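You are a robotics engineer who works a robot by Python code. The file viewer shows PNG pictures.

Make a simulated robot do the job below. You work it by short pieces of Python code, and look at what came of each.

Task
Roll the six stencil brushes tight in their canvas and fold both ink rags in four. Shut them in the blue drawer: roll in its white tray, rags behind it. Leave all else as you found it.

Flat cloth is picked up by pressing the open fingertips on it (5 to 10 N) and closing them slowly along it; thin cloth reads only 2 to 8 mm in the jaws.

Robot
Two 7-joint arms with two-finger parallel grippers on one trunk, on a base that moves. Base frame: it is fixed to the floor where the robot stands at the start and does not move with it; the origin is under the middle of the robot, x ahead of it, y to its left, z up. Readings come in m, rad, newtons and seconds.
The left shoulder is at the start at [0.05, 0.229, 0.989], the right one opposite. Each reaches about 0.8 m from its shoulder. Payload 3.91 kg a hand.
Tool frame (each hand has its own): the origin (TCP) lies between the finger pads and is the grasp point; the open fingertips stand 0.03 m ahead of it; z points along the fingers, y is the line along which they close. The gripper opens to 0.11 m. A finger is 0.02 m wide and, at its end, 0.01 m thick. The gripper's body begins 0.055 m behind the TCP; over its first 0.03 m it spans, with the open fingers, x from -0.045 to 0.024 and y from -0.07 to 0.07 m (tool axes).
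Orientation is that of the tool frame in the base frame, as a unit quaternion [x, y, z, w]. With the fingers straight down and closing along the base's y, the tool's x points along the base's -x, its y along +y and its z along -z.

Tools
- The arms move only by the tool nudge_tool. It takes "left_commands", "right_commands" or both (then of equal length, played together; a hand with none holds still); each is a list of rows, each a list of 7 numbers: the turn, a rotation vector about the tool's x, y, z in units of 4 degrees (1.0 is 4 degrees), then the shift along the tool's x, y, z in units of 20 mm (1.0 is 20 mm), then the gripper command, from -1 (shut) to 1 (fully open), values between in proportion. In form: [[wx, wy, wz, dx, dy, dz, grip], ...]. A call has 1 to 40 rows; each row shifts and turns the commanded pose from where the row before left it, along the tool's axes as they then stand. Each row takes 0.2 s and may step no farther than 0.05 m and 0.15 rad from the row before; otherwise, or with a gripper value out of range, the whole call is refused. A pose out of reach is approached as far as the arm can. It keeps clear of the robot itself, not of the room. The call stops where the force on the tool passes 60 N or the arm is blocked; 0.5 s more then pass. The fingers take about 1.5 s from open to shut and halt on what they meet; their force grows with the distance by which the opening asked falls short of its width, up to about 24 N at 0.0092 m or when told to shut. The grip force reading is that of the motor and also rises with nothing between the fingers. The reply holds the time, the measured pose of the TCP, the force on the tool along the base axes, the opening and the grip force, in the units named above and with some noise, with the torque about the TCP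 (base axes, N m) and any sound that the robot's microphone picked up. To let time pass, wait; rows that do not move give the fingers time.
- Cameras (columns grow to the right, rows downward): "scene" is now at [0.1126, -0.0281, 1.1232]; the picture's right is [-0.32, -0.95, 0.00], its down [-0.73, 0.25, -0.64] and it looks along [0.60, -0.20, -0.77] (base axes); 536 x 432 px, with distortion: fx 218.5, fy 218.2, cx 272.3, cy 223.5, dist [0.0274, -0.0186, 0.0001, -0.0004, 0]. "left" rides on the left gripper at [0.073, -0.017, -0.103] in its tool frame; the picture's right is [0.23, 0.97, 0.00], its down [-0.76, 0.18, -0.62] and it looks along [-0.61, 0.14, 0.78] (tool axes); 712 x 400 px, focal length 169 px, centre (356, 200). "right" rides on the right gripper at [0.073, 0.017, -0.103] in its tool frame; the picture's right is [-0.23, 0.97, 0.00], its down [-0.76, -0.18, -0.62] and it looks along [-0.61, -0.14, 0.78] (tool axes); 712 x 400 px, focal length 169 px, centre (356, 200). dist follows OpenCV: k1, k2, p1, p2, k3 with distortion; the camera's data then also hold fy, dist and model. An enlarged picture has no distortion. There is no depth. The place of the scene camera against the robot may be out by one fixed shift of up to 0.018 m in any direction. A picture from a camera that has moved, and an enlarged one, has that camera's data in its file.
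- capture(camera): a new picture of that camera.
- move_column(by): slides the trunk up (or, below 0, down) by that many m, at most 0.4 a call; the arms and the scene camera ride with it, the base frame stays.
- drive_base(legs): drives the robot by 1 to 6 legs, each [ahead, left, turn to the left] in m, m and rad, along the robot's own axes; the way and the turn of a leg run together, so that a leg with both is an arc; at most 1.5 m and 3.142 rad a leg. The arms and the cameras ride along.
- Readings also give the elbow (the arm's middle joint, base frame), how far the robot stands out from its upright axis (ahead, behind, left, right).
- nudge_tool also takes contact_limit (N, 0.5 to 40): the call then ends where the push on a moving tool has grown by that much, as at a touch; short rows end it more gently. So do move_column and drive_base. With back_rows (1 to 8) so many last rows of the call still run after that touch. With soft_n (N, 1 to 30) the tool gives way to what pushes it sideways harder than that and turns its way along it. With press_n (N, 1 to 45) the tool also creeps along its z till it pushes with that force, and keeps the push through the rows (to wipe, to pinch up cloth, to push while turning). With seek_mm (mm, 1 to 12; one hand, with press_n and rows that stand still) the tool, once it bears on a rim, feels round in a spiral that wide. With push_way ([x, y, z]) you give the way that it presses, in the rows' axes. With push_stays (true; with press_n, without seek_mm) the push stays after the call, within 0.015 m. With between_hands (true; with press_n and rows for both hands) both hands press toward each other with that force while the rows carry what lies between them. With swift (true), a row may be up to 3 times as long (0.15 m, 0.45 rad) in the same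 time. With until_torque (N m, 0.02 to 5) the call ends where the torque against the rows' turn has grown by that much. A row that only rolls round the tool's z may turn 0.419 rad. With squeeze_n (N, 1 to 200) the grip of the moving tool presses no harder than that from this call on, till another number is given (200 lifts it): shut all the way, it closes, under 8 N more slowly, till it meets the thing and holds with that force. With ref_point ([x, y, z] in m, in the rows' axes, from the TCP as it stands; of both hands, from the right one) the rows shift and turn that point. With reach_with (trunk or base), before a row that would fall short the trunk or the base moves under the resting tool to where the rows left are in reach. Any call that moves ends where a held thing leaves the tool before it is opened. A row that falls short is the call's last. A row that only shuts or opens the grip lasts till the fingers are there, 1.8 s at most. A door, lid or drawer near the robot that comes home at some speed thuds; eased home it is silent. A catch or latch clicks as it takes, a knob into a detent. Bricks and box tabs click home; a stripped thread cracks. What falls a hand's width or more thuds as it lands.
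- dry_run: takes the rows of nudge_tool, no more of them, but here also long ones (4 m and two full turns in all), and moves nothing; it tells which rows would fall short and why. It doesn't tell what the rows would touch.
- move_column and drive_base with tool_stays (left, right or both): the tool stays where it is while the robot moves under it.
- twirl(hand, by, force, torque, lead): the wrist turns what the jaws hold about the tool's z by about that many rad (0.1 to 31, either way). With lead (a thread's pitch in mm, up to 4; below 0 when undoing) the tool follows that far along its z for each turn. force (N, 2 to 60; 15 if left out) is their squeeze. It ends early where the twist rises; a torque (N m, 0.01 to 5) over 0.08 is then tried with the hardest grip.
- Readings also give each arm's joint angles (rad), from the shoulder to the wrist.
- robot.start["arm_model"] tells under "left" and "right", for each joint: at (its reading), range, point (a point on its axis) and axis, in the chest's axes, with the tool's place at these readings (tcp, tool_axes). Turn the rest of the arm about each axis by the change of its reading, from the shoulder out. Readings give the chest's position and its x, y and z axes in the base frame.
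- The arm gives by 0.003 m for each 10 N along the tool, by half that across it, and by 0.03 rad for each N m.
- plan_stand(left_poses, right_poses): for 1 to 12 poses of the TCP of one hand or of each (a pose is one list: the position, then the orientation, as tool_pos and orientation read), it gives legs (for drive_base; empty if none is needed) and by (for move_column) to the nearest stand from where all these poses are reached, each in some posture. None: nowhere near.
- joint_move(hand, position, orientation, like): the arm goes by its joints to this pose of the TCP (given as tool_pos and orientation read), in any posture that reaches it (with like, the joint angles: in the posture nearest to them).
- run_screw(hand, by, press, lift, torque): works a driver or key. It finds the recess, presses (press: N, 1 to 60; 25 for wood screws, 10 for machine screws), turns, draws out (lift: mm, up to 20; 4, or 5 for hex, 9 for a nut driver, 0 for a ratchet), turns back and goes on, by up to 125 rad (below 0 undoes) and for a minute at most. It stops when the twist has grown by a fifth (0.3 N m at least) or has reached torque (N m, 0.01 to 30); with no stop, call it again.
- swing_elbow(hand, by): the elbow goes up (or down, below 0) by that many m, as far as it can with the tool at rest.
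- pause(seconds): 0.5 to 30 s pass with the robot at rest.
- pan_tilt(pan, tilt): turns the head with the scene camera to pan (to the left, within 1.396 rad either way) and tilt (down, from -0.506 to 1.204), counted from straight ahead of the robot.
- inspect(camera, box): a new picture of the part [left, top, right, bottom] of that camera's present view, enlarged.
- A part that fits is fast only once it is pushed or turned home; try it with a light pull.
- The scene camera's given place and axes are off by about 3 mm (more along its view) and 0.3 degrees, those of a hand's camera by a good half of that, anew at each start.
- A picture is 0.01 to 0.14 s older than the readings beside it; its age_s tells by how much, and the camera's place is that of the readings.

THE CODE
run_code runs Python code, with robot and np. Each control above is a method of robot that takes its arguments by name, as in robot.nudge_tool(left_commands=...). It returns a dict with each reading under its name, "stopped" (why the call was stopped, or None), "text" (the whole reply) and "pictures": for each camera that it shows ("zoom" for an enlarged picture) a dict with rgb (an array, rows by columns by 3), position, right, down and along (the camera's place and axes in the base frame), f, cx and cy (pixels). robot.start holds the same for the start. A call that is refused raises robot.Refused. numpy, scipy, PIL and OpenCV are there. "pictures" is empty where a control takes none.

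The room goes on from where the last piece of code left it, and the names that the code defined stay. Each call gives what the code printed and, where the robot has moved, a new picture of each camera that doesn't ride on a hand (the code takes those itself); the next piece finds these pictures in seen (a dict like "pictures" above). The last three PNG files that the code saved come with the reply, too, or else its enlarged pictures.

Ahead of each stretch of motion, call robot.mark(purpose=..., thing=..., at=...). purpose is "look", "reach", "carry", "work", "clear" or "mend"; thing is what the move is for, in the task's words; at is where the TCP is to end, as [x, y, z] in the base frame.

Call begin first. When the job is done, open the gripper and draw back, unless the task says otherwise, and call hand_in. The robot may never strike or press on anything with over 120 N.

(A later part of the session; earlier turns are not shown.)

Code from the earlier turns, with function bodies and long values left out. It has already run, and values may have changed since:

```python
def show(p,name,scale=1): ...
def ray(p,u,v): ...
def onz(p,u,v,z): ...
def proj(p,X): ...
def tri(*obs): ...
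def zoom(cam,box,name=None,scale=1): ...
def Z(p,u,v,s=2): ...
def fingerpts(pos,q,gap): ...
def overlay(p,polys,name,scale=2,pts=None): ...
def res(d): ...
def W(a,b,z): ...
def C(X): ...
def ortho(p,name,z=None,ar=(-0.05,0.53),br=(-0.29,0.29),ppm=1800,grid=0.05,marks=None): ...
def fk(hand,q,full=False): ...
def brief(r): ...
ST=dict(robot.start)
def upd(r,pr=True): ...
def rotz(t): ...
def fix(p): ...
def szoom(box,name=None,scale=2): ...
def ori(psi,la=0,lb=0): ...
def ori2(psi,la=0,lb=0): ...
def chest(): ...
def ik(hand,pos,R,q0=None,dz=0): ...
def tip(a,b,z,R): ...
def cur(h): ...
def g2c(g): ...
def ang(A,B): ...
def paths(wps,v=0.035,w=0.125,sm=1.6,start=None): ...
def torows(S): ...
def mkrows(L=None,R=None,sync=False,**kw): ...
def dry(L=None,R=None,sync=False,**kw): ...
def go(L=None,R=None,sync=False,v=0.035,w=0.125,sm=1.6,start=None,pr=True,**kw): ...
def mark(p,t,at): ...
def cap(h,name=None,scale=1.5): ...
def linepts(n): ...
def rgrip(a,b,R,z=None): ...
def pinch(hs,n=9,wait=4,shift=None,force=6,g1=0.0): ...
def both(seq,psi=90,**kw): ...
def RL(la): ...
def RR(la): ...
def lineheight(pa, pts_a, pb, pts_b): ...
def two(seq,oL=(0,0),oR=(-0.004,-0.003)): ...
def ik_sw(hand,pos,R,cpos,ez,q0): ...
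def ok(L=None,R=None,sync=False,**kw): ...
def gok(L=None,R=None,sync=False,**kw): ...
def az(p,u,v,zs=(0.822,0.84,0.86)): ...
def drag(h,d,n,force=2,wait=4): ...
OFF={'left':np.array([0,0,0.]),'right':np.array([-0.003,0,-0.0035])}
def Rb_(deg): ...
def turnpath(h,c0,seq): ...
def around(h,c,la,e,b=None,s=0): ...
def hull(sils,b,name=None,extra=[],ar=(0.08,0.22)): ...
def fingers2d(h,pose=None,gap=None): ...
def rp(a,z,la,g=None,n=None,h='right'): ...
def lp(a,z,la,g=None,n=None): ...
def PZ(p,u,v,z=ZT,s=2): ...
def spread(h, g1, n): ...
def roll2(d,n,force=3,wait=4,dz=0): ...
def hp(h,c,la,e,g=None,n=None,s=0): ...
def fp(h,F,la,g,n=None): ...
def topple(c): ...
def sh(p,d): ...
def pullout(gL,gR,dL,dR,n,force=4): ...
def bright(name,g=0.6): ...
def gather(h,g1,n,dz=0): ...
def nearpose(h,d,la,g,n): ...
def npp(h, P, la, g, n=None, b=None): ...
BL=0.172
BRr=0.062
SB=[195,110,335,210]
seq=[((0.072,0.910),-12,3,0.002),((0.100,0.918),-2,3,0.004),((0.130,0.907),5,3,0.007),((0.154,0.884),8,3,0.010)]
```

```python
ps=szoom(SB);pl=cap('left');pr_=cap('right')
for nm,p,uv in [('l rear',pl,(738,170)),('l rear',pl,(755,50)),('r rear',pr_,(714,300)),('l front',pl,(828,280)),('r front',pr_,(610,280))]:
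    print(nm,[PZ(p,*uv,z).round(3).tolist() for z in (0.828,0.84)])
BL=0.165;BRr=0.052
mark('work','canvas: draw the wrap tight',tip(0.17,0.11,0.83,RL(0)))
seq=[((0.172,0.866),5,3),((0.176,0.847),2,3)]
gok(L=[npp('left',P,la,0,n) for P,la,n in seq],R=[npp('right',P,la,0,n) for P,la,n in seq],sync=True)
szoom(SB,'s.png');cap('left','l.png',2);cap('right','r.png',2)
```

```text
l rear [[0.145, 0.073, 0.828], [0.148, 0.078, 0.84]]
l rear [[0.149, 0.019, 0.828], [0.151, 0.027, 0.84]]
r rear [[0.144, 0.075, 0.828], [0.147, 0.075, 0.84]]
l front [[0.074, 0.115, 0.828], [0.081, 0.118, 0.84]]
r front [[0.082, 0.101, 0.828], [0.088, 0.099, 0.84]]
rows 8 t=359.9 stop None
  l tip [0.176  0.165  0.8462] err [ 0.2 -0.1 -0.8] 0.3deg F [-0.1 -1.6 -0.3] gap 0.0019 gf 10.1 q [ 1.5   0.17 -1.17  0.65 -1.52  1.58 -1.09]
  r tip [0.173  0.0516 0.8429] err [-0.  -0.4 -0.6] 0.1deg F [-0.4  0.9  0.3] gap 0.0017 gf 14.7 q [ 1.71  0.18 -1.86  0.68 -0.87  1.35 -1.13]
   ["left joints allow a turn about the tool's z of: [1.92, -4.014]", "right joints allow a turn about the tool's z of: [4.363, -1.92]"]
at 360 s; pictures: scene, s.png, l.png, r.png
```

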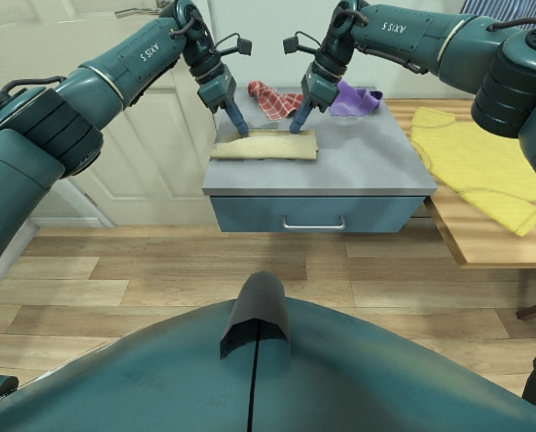

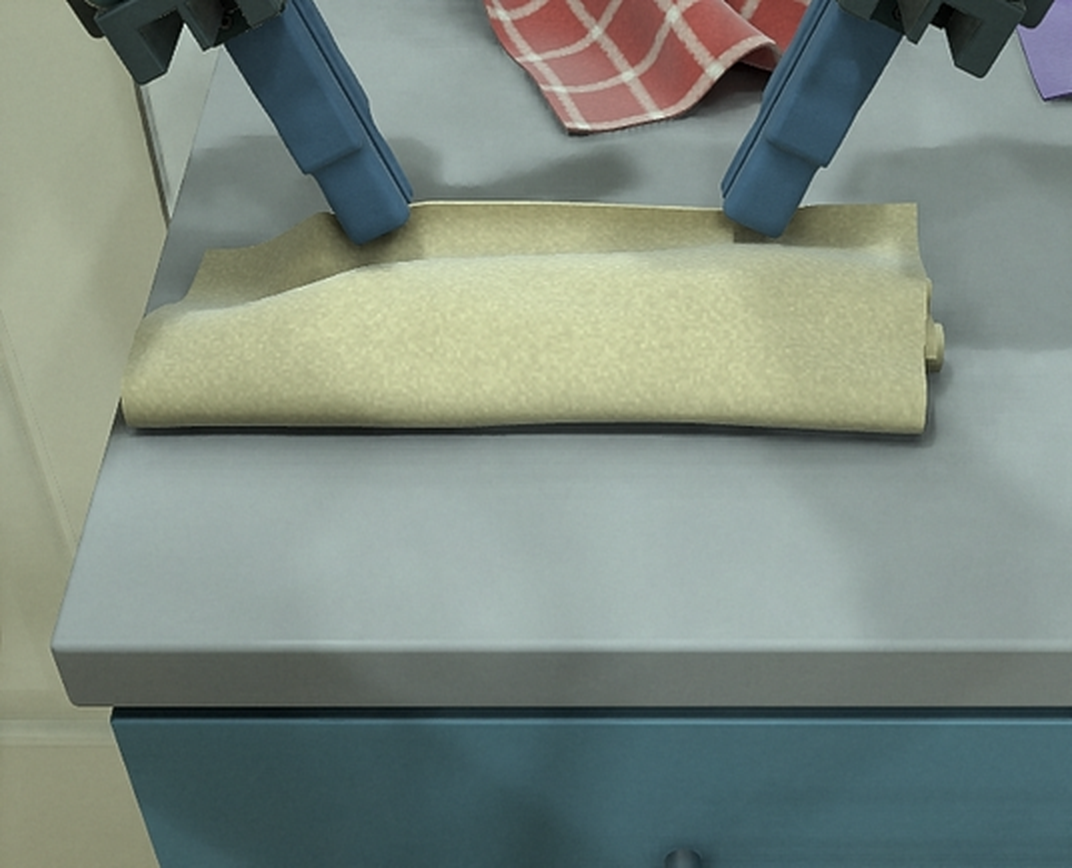

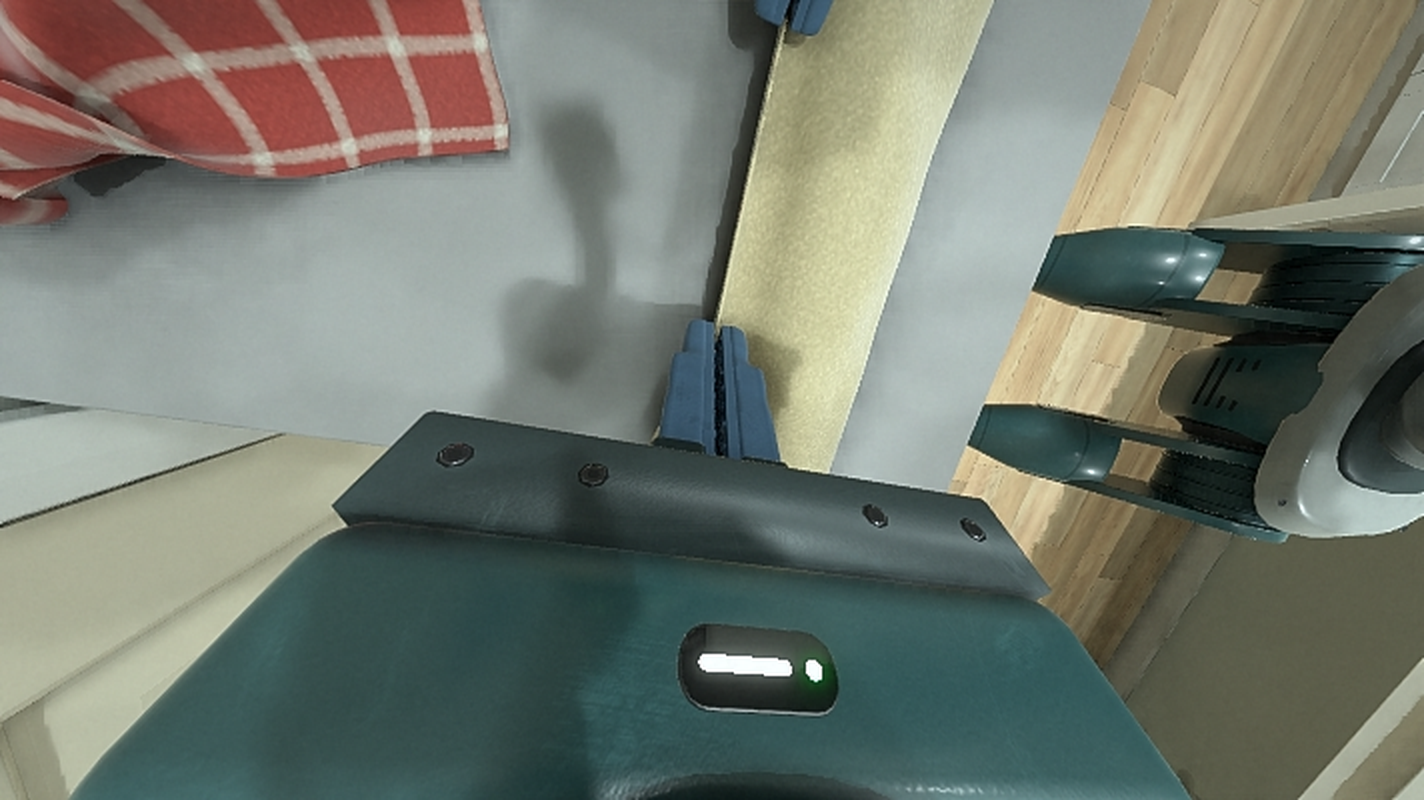

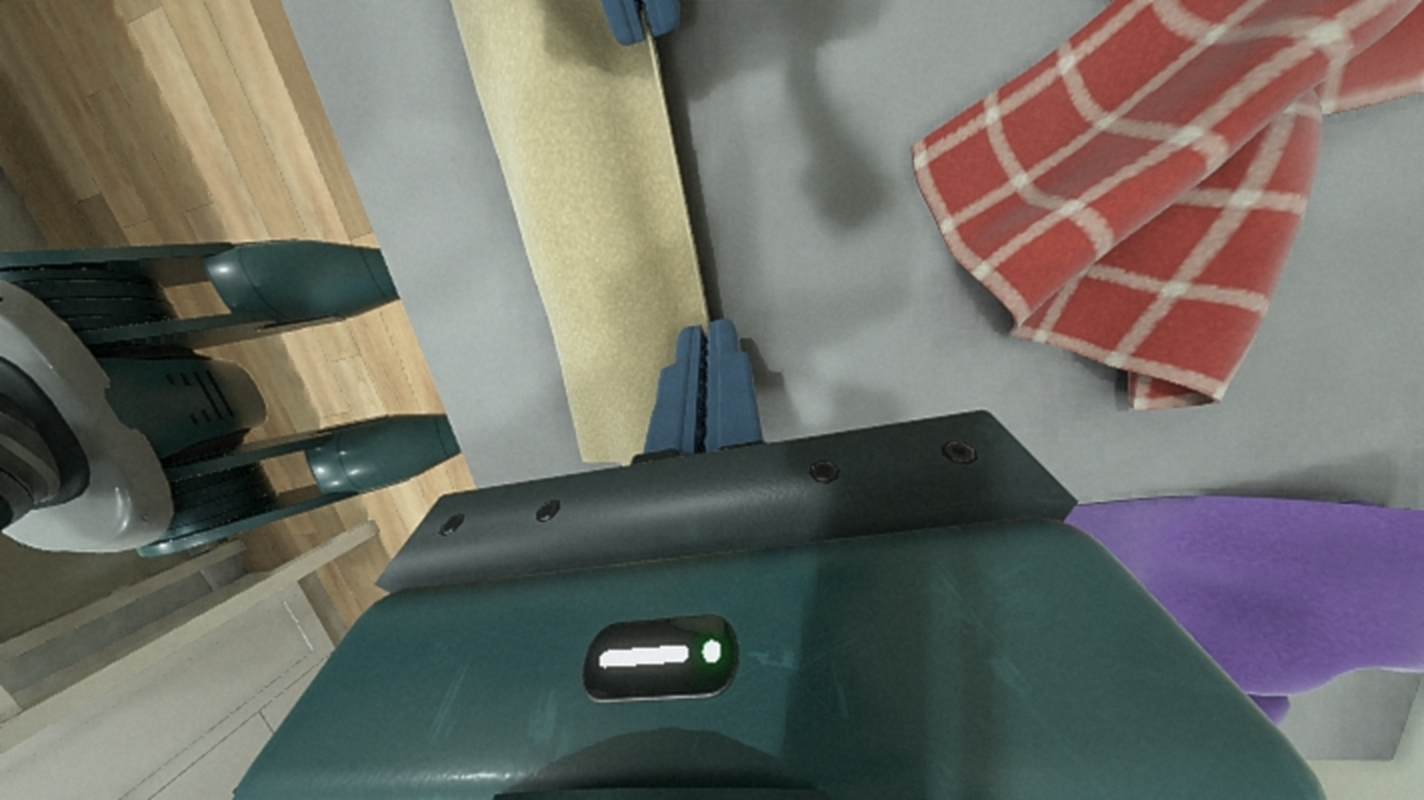

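```python
seq=[((0.181,0.838),0,2),((0.183,0.8305),0,3)]
gok(L=[npp('left',P,la,0,n,0.164) for P,la,n in seq],R=[npp('right',P,la,0,n,0.053) for P,la,n in seq],sync=True)
ps=szoom(SB,'s.png');pl=cap('left','l.png',2);pr_=cap('right','r.png',2)
```

```text
rows 7 t=361.7 stop None
  l tip [0.1826 0.1644 0.8311] err [-0.5  0.3  0.6] 0.2deg F [-0.  -0.2  0. ] gap 0.0019 gf 9.9 q [ 1.47  0.18 -1.18  0.67 -1.54  1.53 -1.11]
  r tip [0.1796 0.0526 0.8274] err [-0.4 -0.4  0.4] 0.1deg F [-0.5  0.1  0.8] gap 0.0017 gf 14.4 q [ 1.69  0.18 -1.86  0.69 -0.89  1.29 -1.15]
   ["left joints allow a turn about the tool's z of: [1.745, -4.014]", "right joints allow a turn about the tool's z of: [4.363, -1.92]"]
at 362 s; pictures: scene, s.png, l.png, r.png
```

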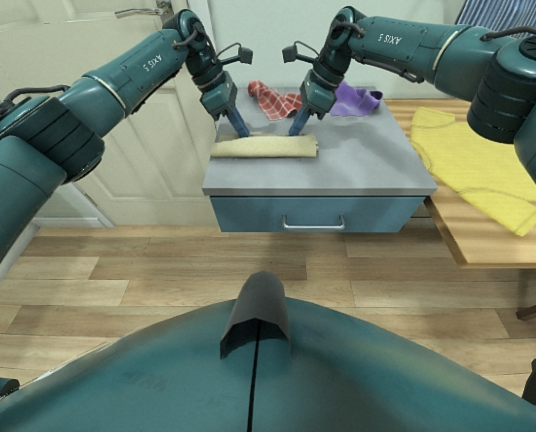

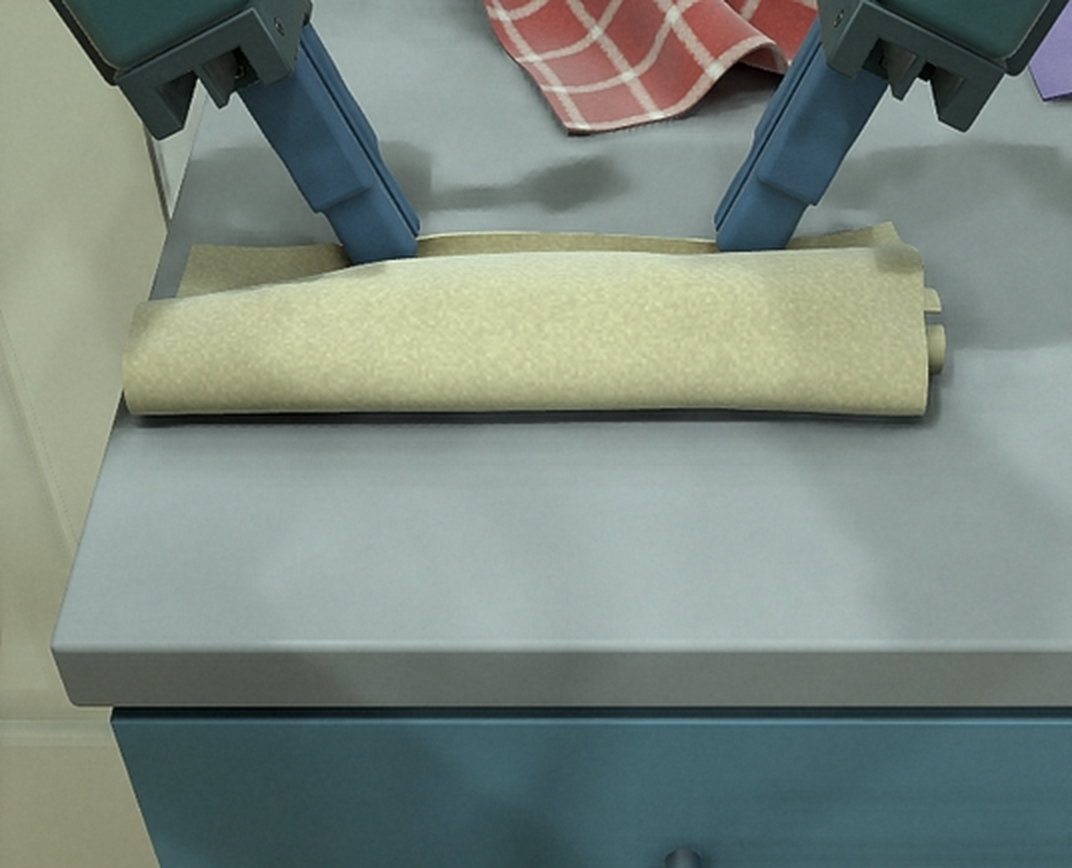

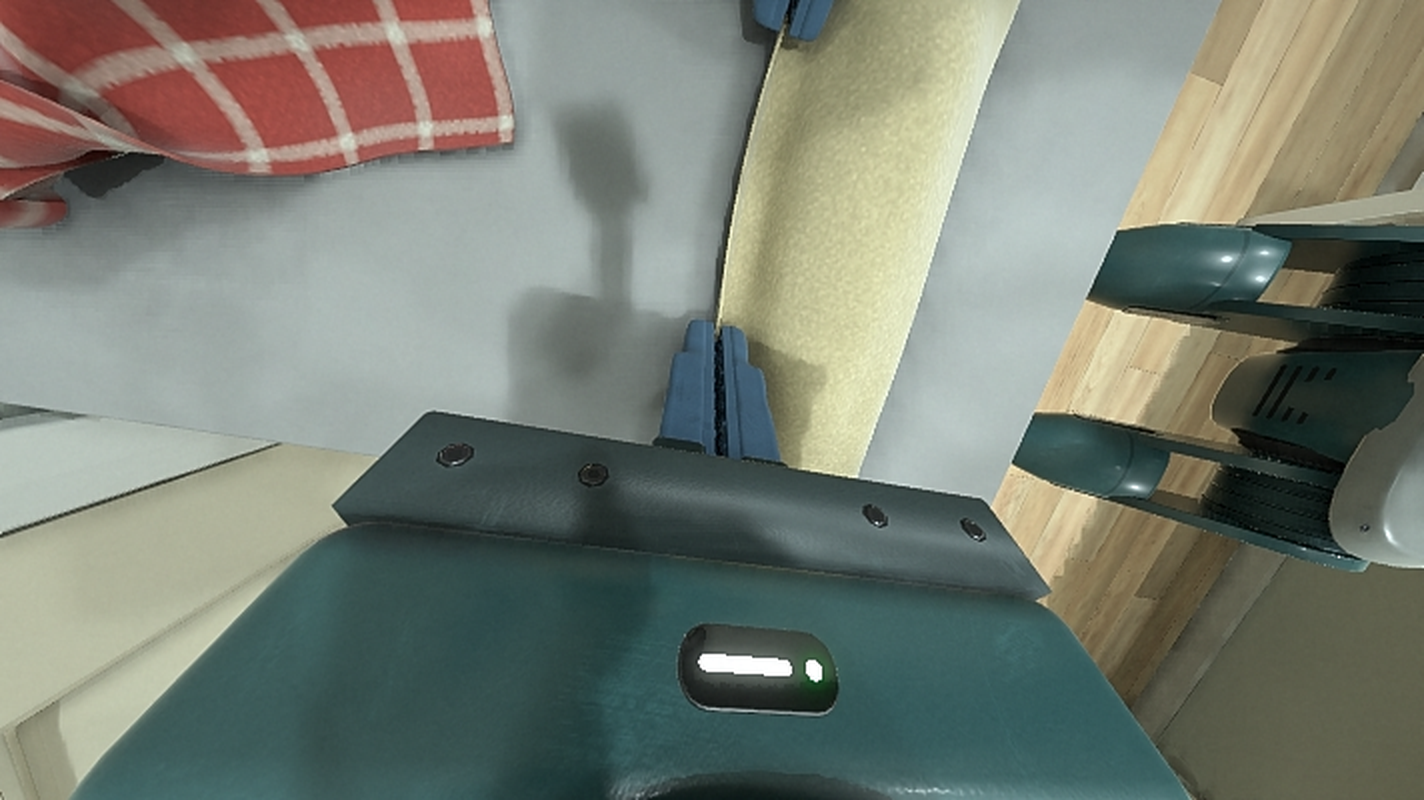

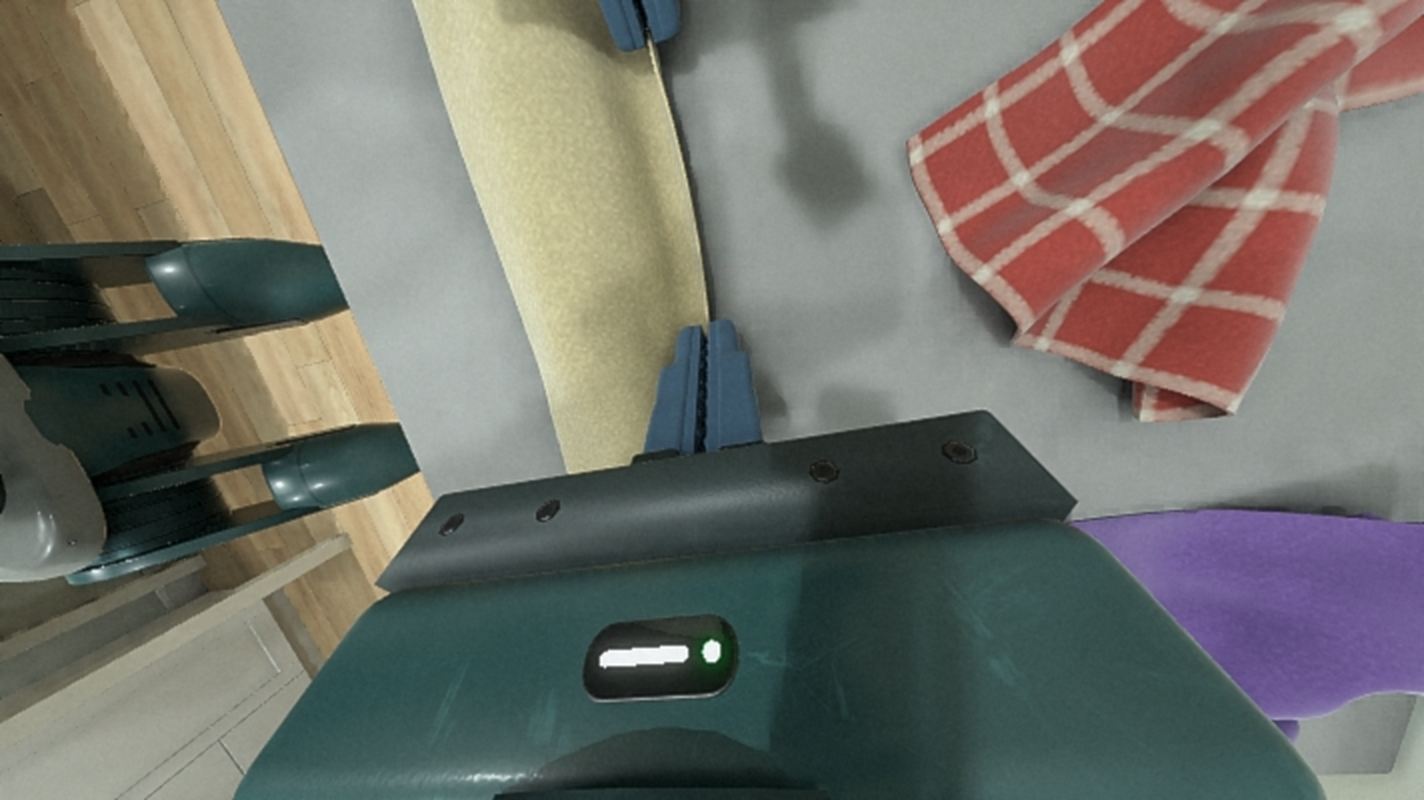

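```python
ps=szoom([235,68,395,130],'s.png')
p2=szoom([240,72,320,128],'z.png')
ortho(ps,'o.png',z=0.825,ar=(0.22,0.52),br=(-0.28,0.22),ppm=2400)
```

```text
at 362 s; pictures: s.png, z.png, o.png
```

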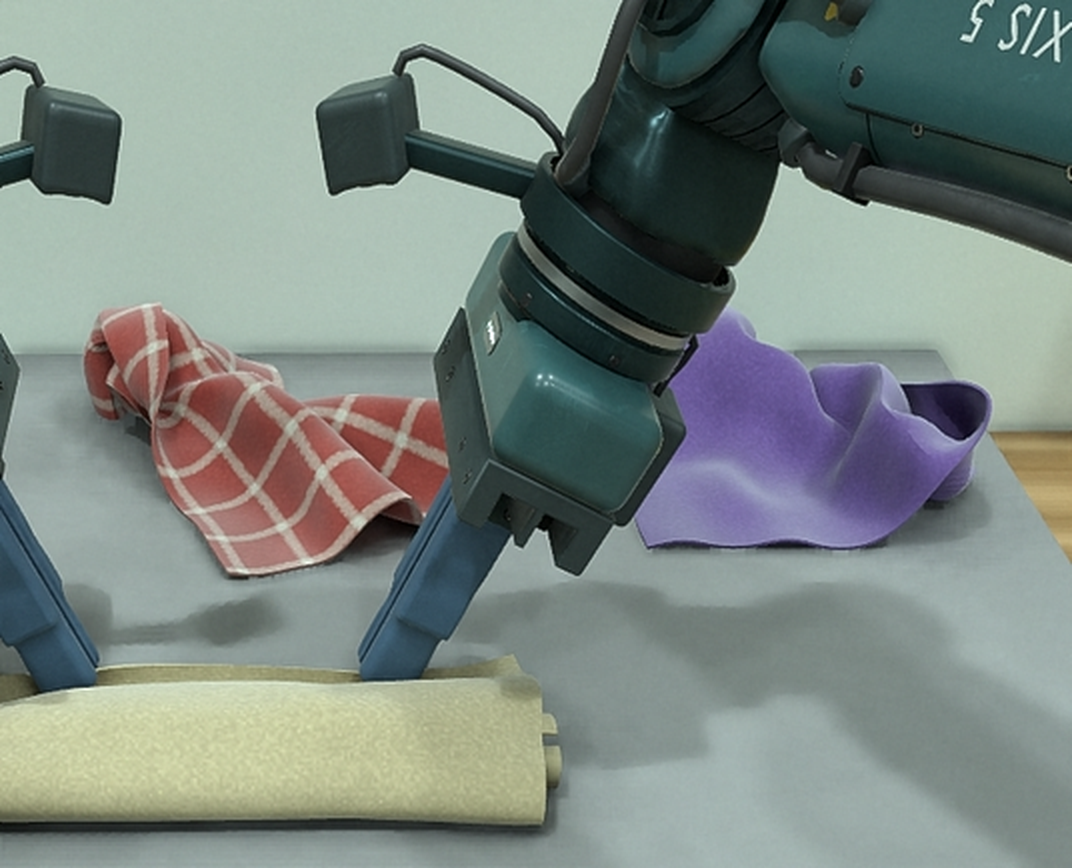

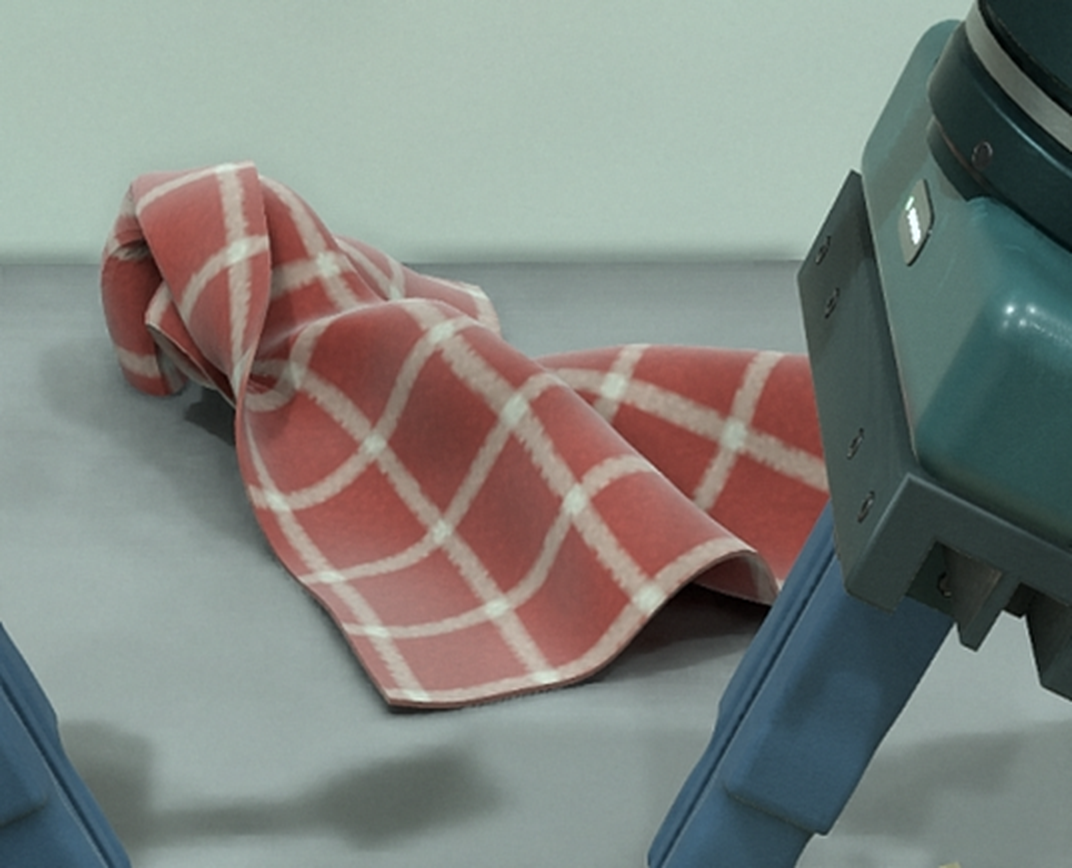

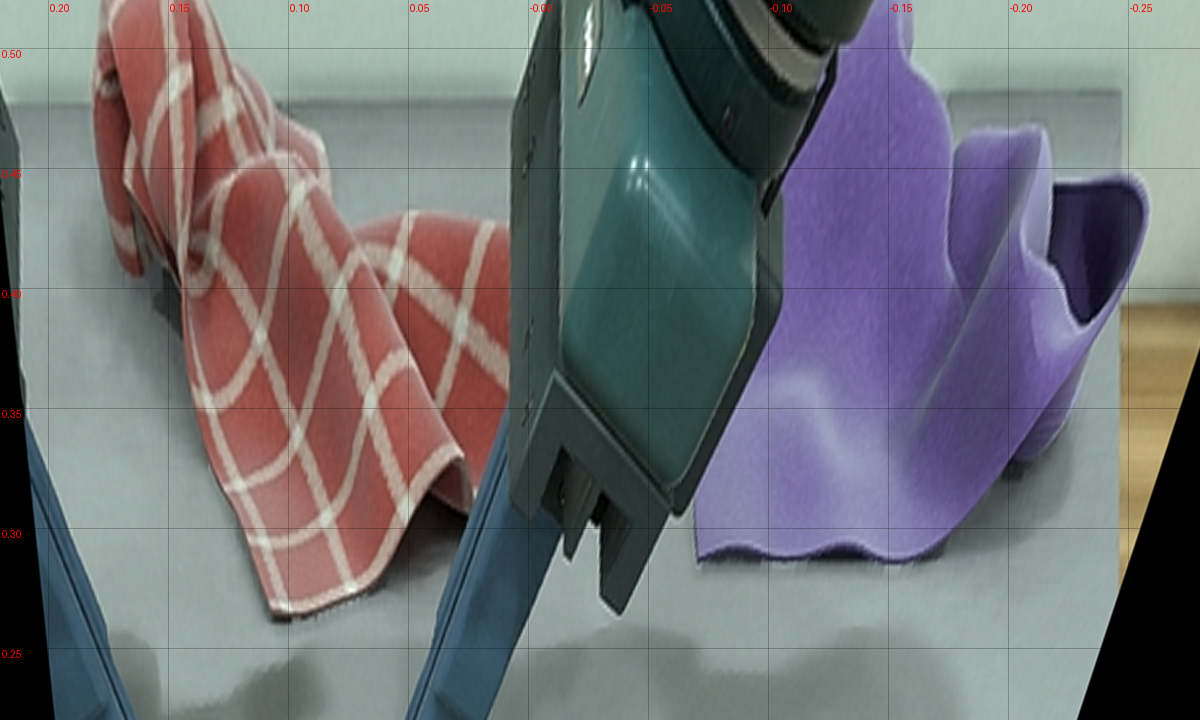

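```python
def HL(la=0,s=15,dp=0): return ori2(-90+dp,la,s)
def HR(la=0,s=15,dp=0): return ori2(90+dp,la,-s)
print(np.abs(HL(0,25)-RL(0)).max())
def tp(h,a,b,z,R,g=None,n=None):
    o=OFF[h]
    w=(tip(a+o[0],b+o[1],z+o[2],R),R,g)
    return w+(n,) if n else w
mark('clear','canvas roll: let go',tip(0.14,0.2,0.95,HL()))
Lw=[tp('left',0.185,0.164,0.832,RL(0),0.016,3),tp('left',0.188,0.168,0.87,RL(0),0.02,2),tp('left',0.12,0.26,0.95,HL(),0.03,6)]
Rw=[tp('right',0.185,0.053,0.832,RR(0),0.016,3),tp('right',0.188,0.05,0.87,RR(0),0.02,2),tp('right',0.14,-0.02,0.95,HR(),0.03,6)]
gok(L=Lw,R=Rw,sync=True,squeeze_n=200)
szoom(SB,'z.png')
mark('reach','red ink rag',W(0.29,0.19,0.98))
r=robot.drive_base(legs=[[0.17,-0.06,0]]);upd(r,False)
print(r['stopped'],C(np.array(ST['chest position'])),ST['robot x, y, heading'])
cap('left','l.png',2);cap('right','r.png',2)
```

```text
0.0
rows 13 t=365.0 stop None
  l tip [0.1213 0.2598 0.9499] err [ 1.2 -0.3 -0.1] 0.3deg F [ 0.   0.  -0.2] gap 0.0296 gf 0.0 q [ 1.65  0.47 -1.17  1.09 -1.5   1.83 -0.9 ]
  r tip [ 0.1371 -0.0194  0.9463] err [-0.1  0.7 -0.2] 0.4deg F [-0.6 -0.1  0.3] gap 0.0294 gf 0.1 q [ 2.    0.36 -1.94  0.97 -0.91  1.49 -1.01]
   ["left joints allow a turn about the tool's z of: [2.094, -3.84]", "right joints allow a turn about the tool's z of: [4.189, -2.094]"]
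None [-0.2818  0.0398  1.0162] [0.1966, -0.0066, -0.407]
at 367 s; pictures: scene, z.png, l.png, r.png
```

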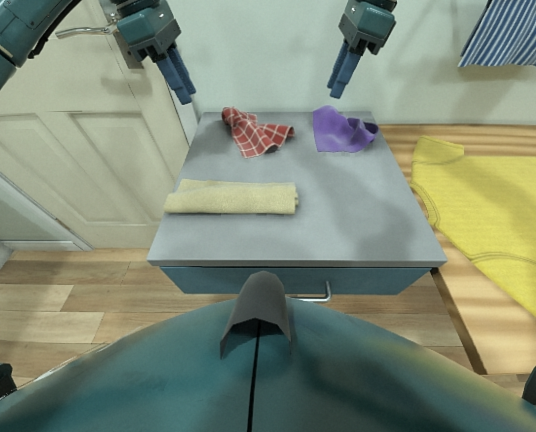

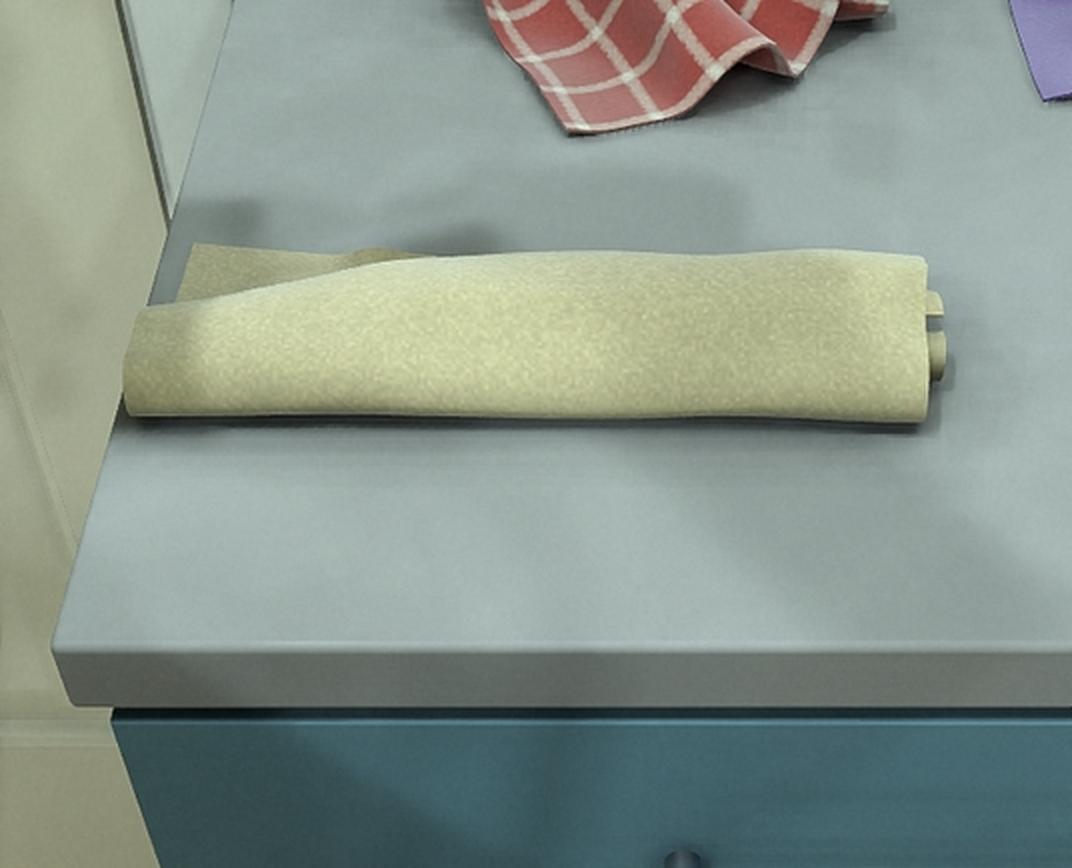

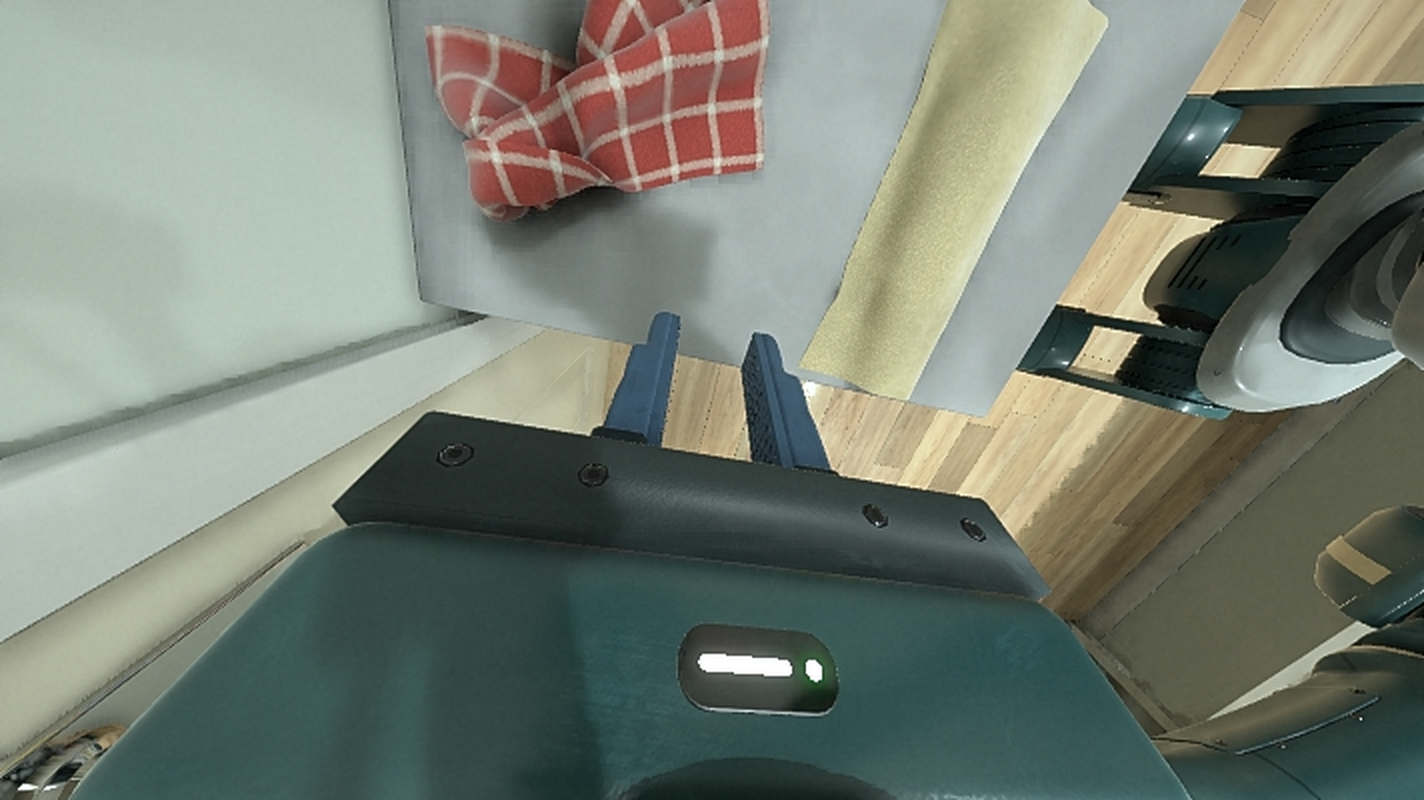

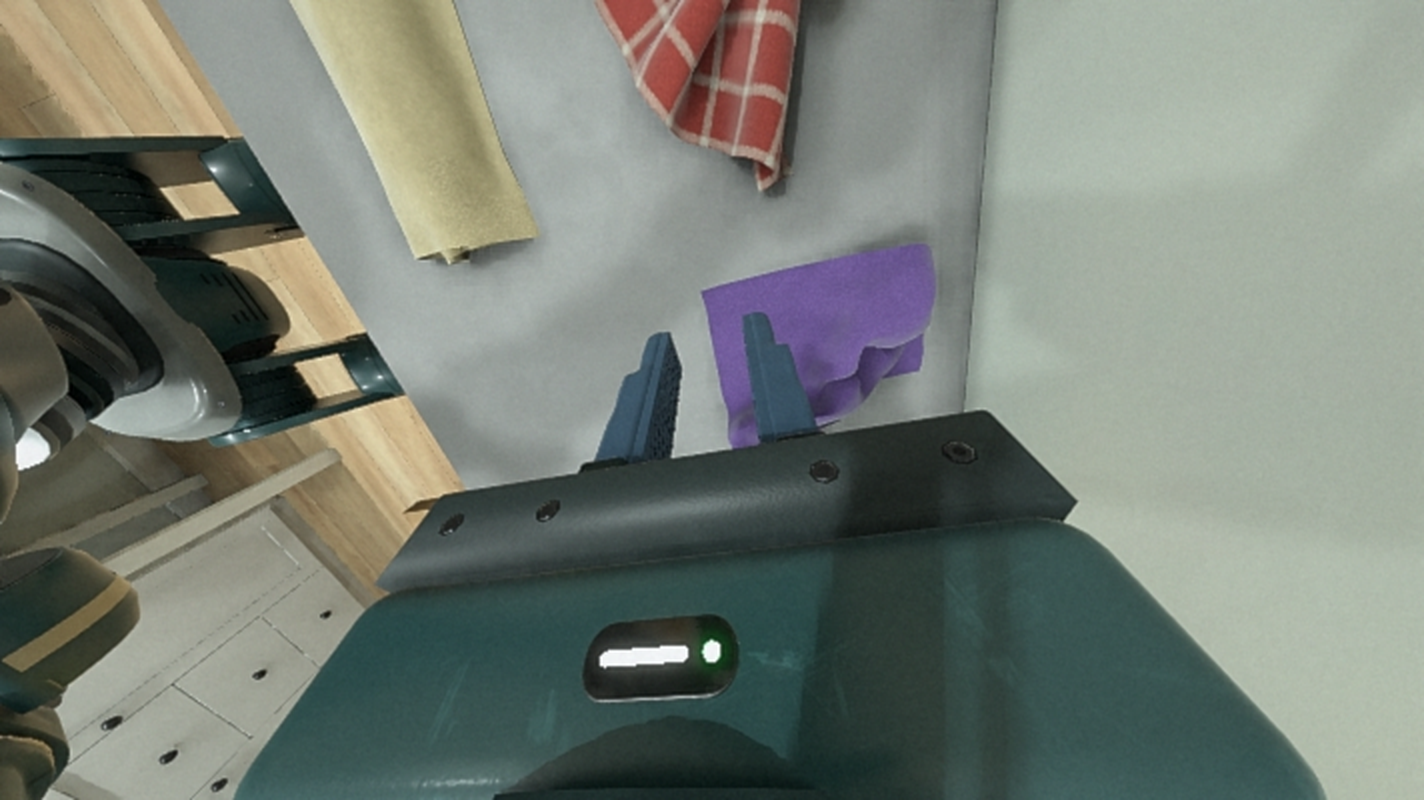

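```python
ps=szoom([212,98,304,168],'s.png')
pr_=zoom('right',[290,0,430,105],'r.png',1.5)
pl=zoom('left',[200,0,400,120],'l.png',1.5)
```

```text
at 367 s; pictures: s.png, r.png, l.png
```

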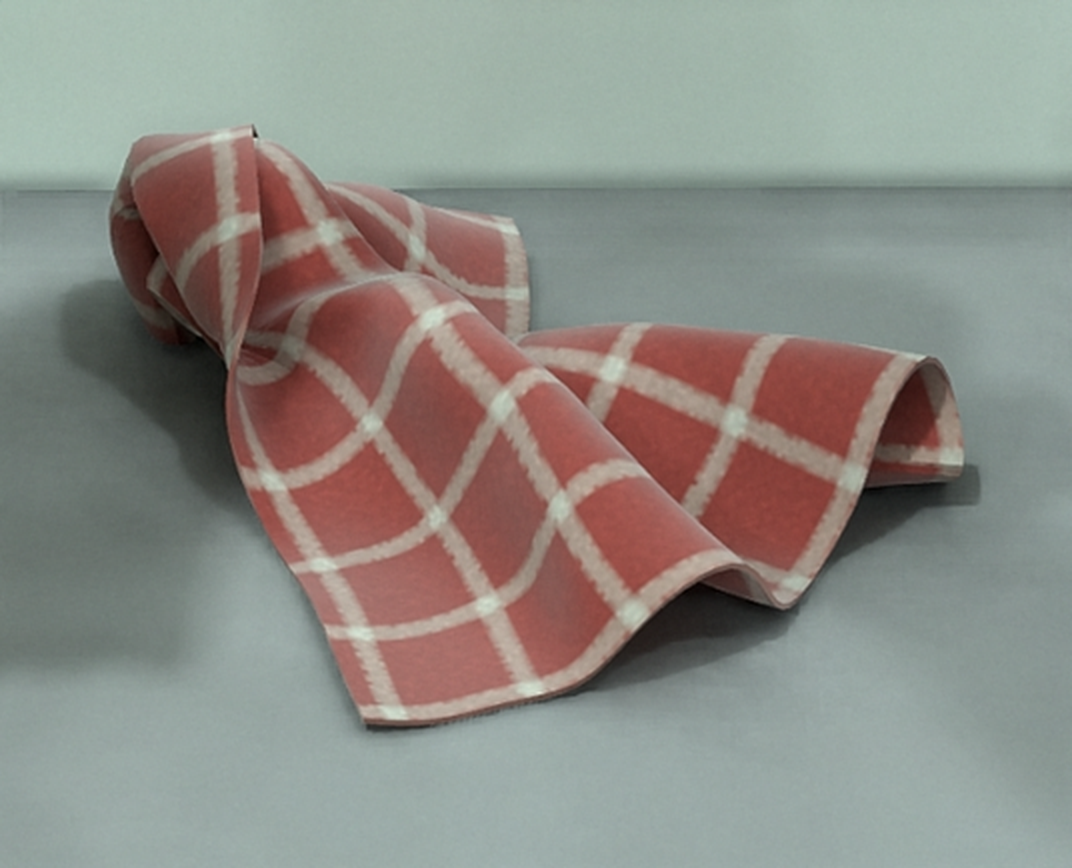

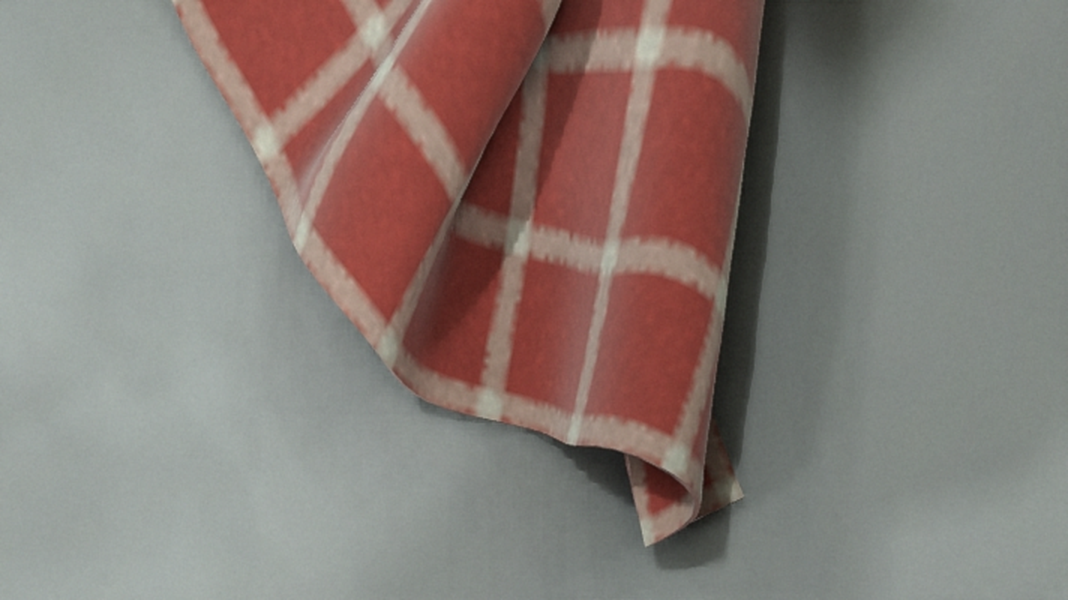

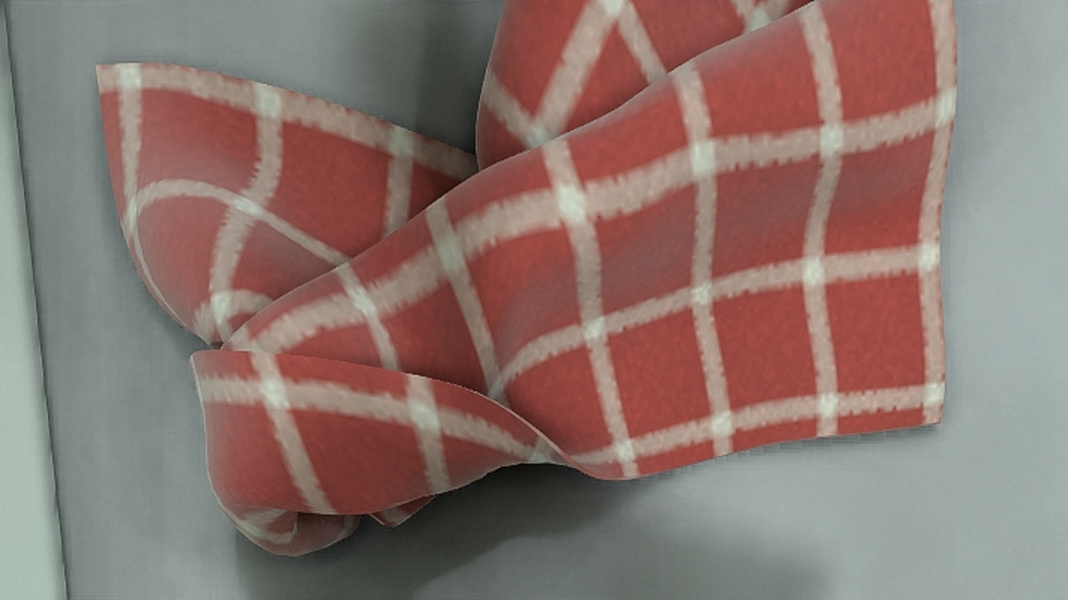

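```python
def T2(p,u,v,s): return Z(p,u,v,s)
print('C1 scene',PZ(ps,365,727,0.824).round(4),'left',PZ(pl,940,422,0.824,1.5).round(4))
print('hem pts left cam',[PZ(pl,*uv,0.824,1.5).round(3).tolist() for uv in [(932,395),(826,406),(722,424),(928,258),(813,272),(944,105)]])
print('scene',[PZ(ps,*uv,0.824).round(3).tolist() for uv in [(393,712),(360,634),(316,566),(533,689),(487,604)]])
X=tri(Z(ps,962,475),Z(pr_,648,545,1.5));print(X if not isinstance(X,tuple) else (C(X[0]),X[1:]))
X=tri(Z(ps,365,727),Z(pl,940,422,1.5));print(X if not isinstance(X,tuple) else (C(X[0]),X[1:]))
```

```text
C1 scene [0.2656 0.1057 0.824 ] left [0.2691 0.1043 0.824 ]
hem pts left cam [[0.273, 0.099, 0.824], [0.3, 0.108, 0.824], [0.327, 0.118, 0.824], [0.282, 0.071, 0.824], [0.31, 0.081, 0.824], [0.286, 0.042, 0.824]]
scene [[0.27, 0.1, 0.824], [0.297, 0.109, 0.824], [0.321, 0.121, 0.824], [0.278, 0.072, 0.824], [0.307, 0.083, 0.824]]
(array([ 0.3471, -0.0151,  0.83  ]), ([0.0035, 0.0035],))
(array([0.2686, 0.105 , 0.8222]), ([0.0011, 0.0011],))
at 367 s; pictures: none, as the robot has not moved
```

```python
Rp=ori2(-71,0,0)
mark('reach','red ink rag: near corner',tip(0.292,0.0995,0.824,Rp))
gok(L=[tp('left',0.292,0.105,0.87,ori2(-74,0,3),0.03,6),tp('left',0.292,0.0995,0.828,Rp,0.03,4)])
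zoom('left',[280,90,440,220],'l0.png',1.2)
mark('work','red ink rag: pinch the corner',tip(0.292,0.0995,0.824,Rp))
pinch(['left'],9,3)
szoom([212,98,304,168],'s.png')
```

```text
rows 12 t=369.5 stop None
  l tip [0.2924 0.099  0.8284] err [ 0.4 -0.4  0.4] 0.2deg F [ 0.3 -0.5  0.3] gap 0.0296 gf 0.1 q [ 1.54  0.18 -1.38  1.02 -1.7   1.71 -0.41]
   ["left joints allow a turn about the tool's z of: [2.443, -3.491]"]
t=377.5 None []
  l tip [0.2925 0.0985 0.8236] F [-0.  -1.2  5. ] gap 0.0000 gf 5.5
at 378 s; pictures: scene, l0.png, s.png
```

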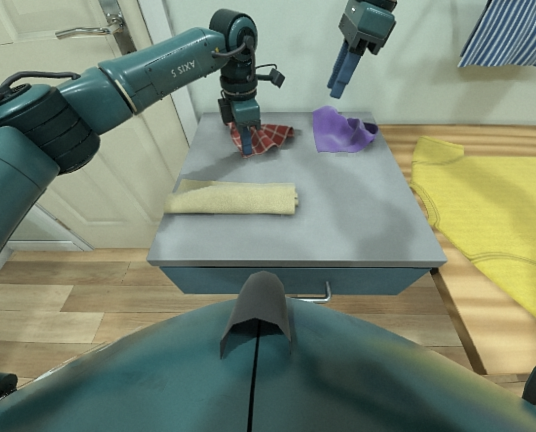

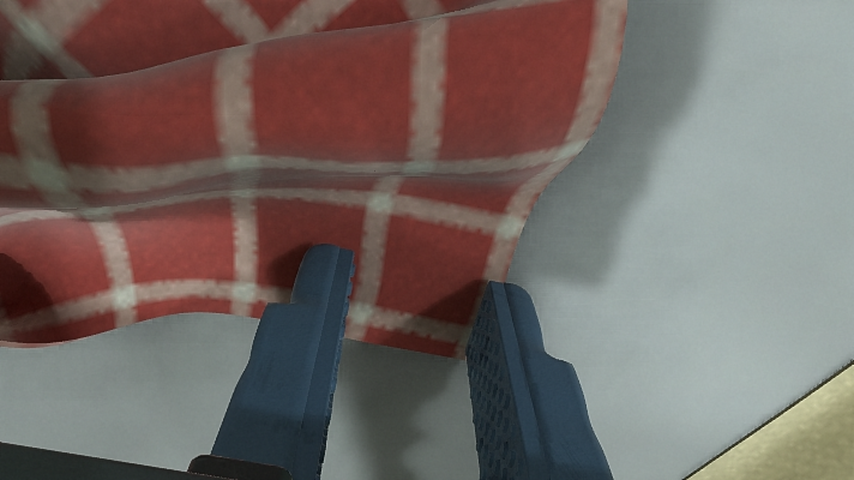

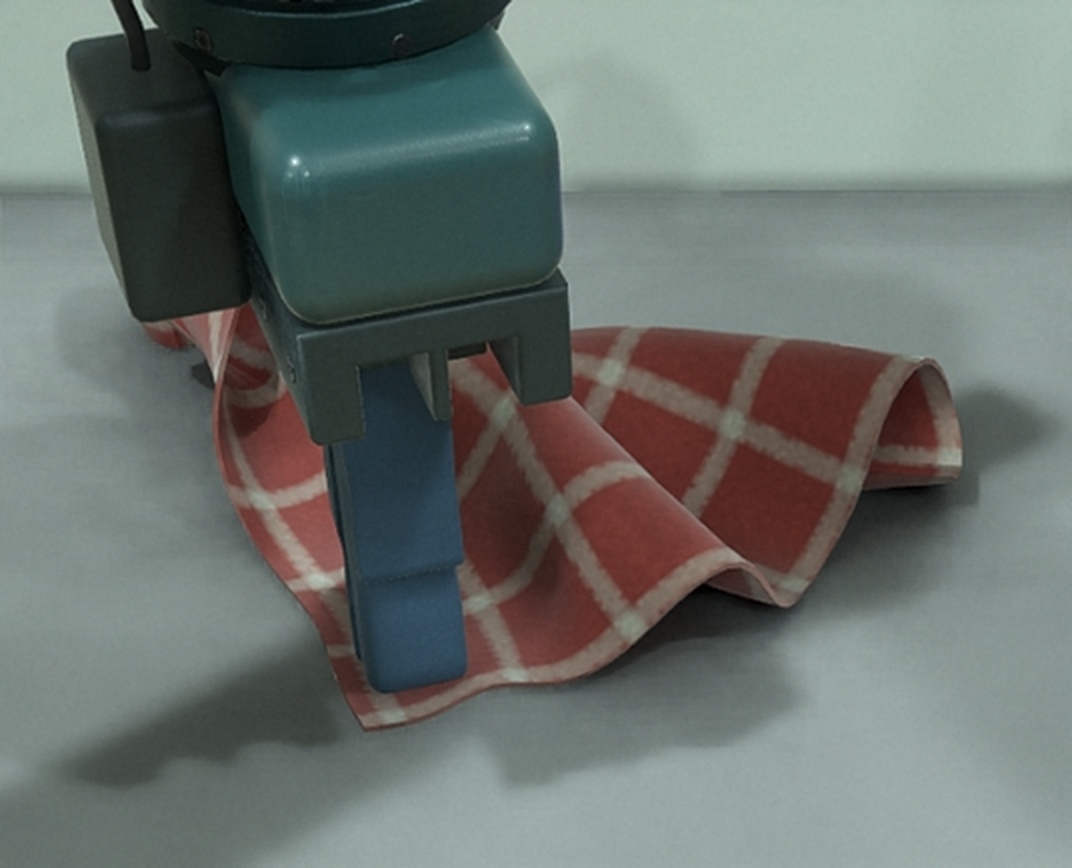

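```python
mark('mend','red ink rag: pinch the corner again',tip(0.304,0.103,0.824,Rp))
gok(L=[tp('left',0.294,0.0995,0.831,Rp,0.0,1),tp('left',0.303,0.103,0.832,Rp,0.04,4),tp('left',0.303,0.103,0.827,Rp,0.04,2)])
zoom('left',[280,90,440,220],'l0.png',1.2)
pinch(['left'],10,3,None,7)
szoom([212,98,304,168],'s.png');zoom('left',[280,90,440,220],'l.png',1.2)
```

```text
rows 9 t=379.5 stop None
  l tip [0.3028 0.1034 0.8237] err [-0.1  0.3 -3.3] 0.3deg F [ 0.  -0.3  1.5] gap 0.0397 gf 0.1 q [ 1.54  0.15 -1.39  0.95 -1.7   1.7  -0.46]
   ["left joints allow a turn about the tool's z of: [2.443, -3.491]"]
t=389.0 None []
  l tip [0.302  0.1032 0.8232] F [-0.1  0.2  7.4] gap 0.0046 gf 3.9
at 389 s; pictures: scene, l0.png, s.png, l.png
```

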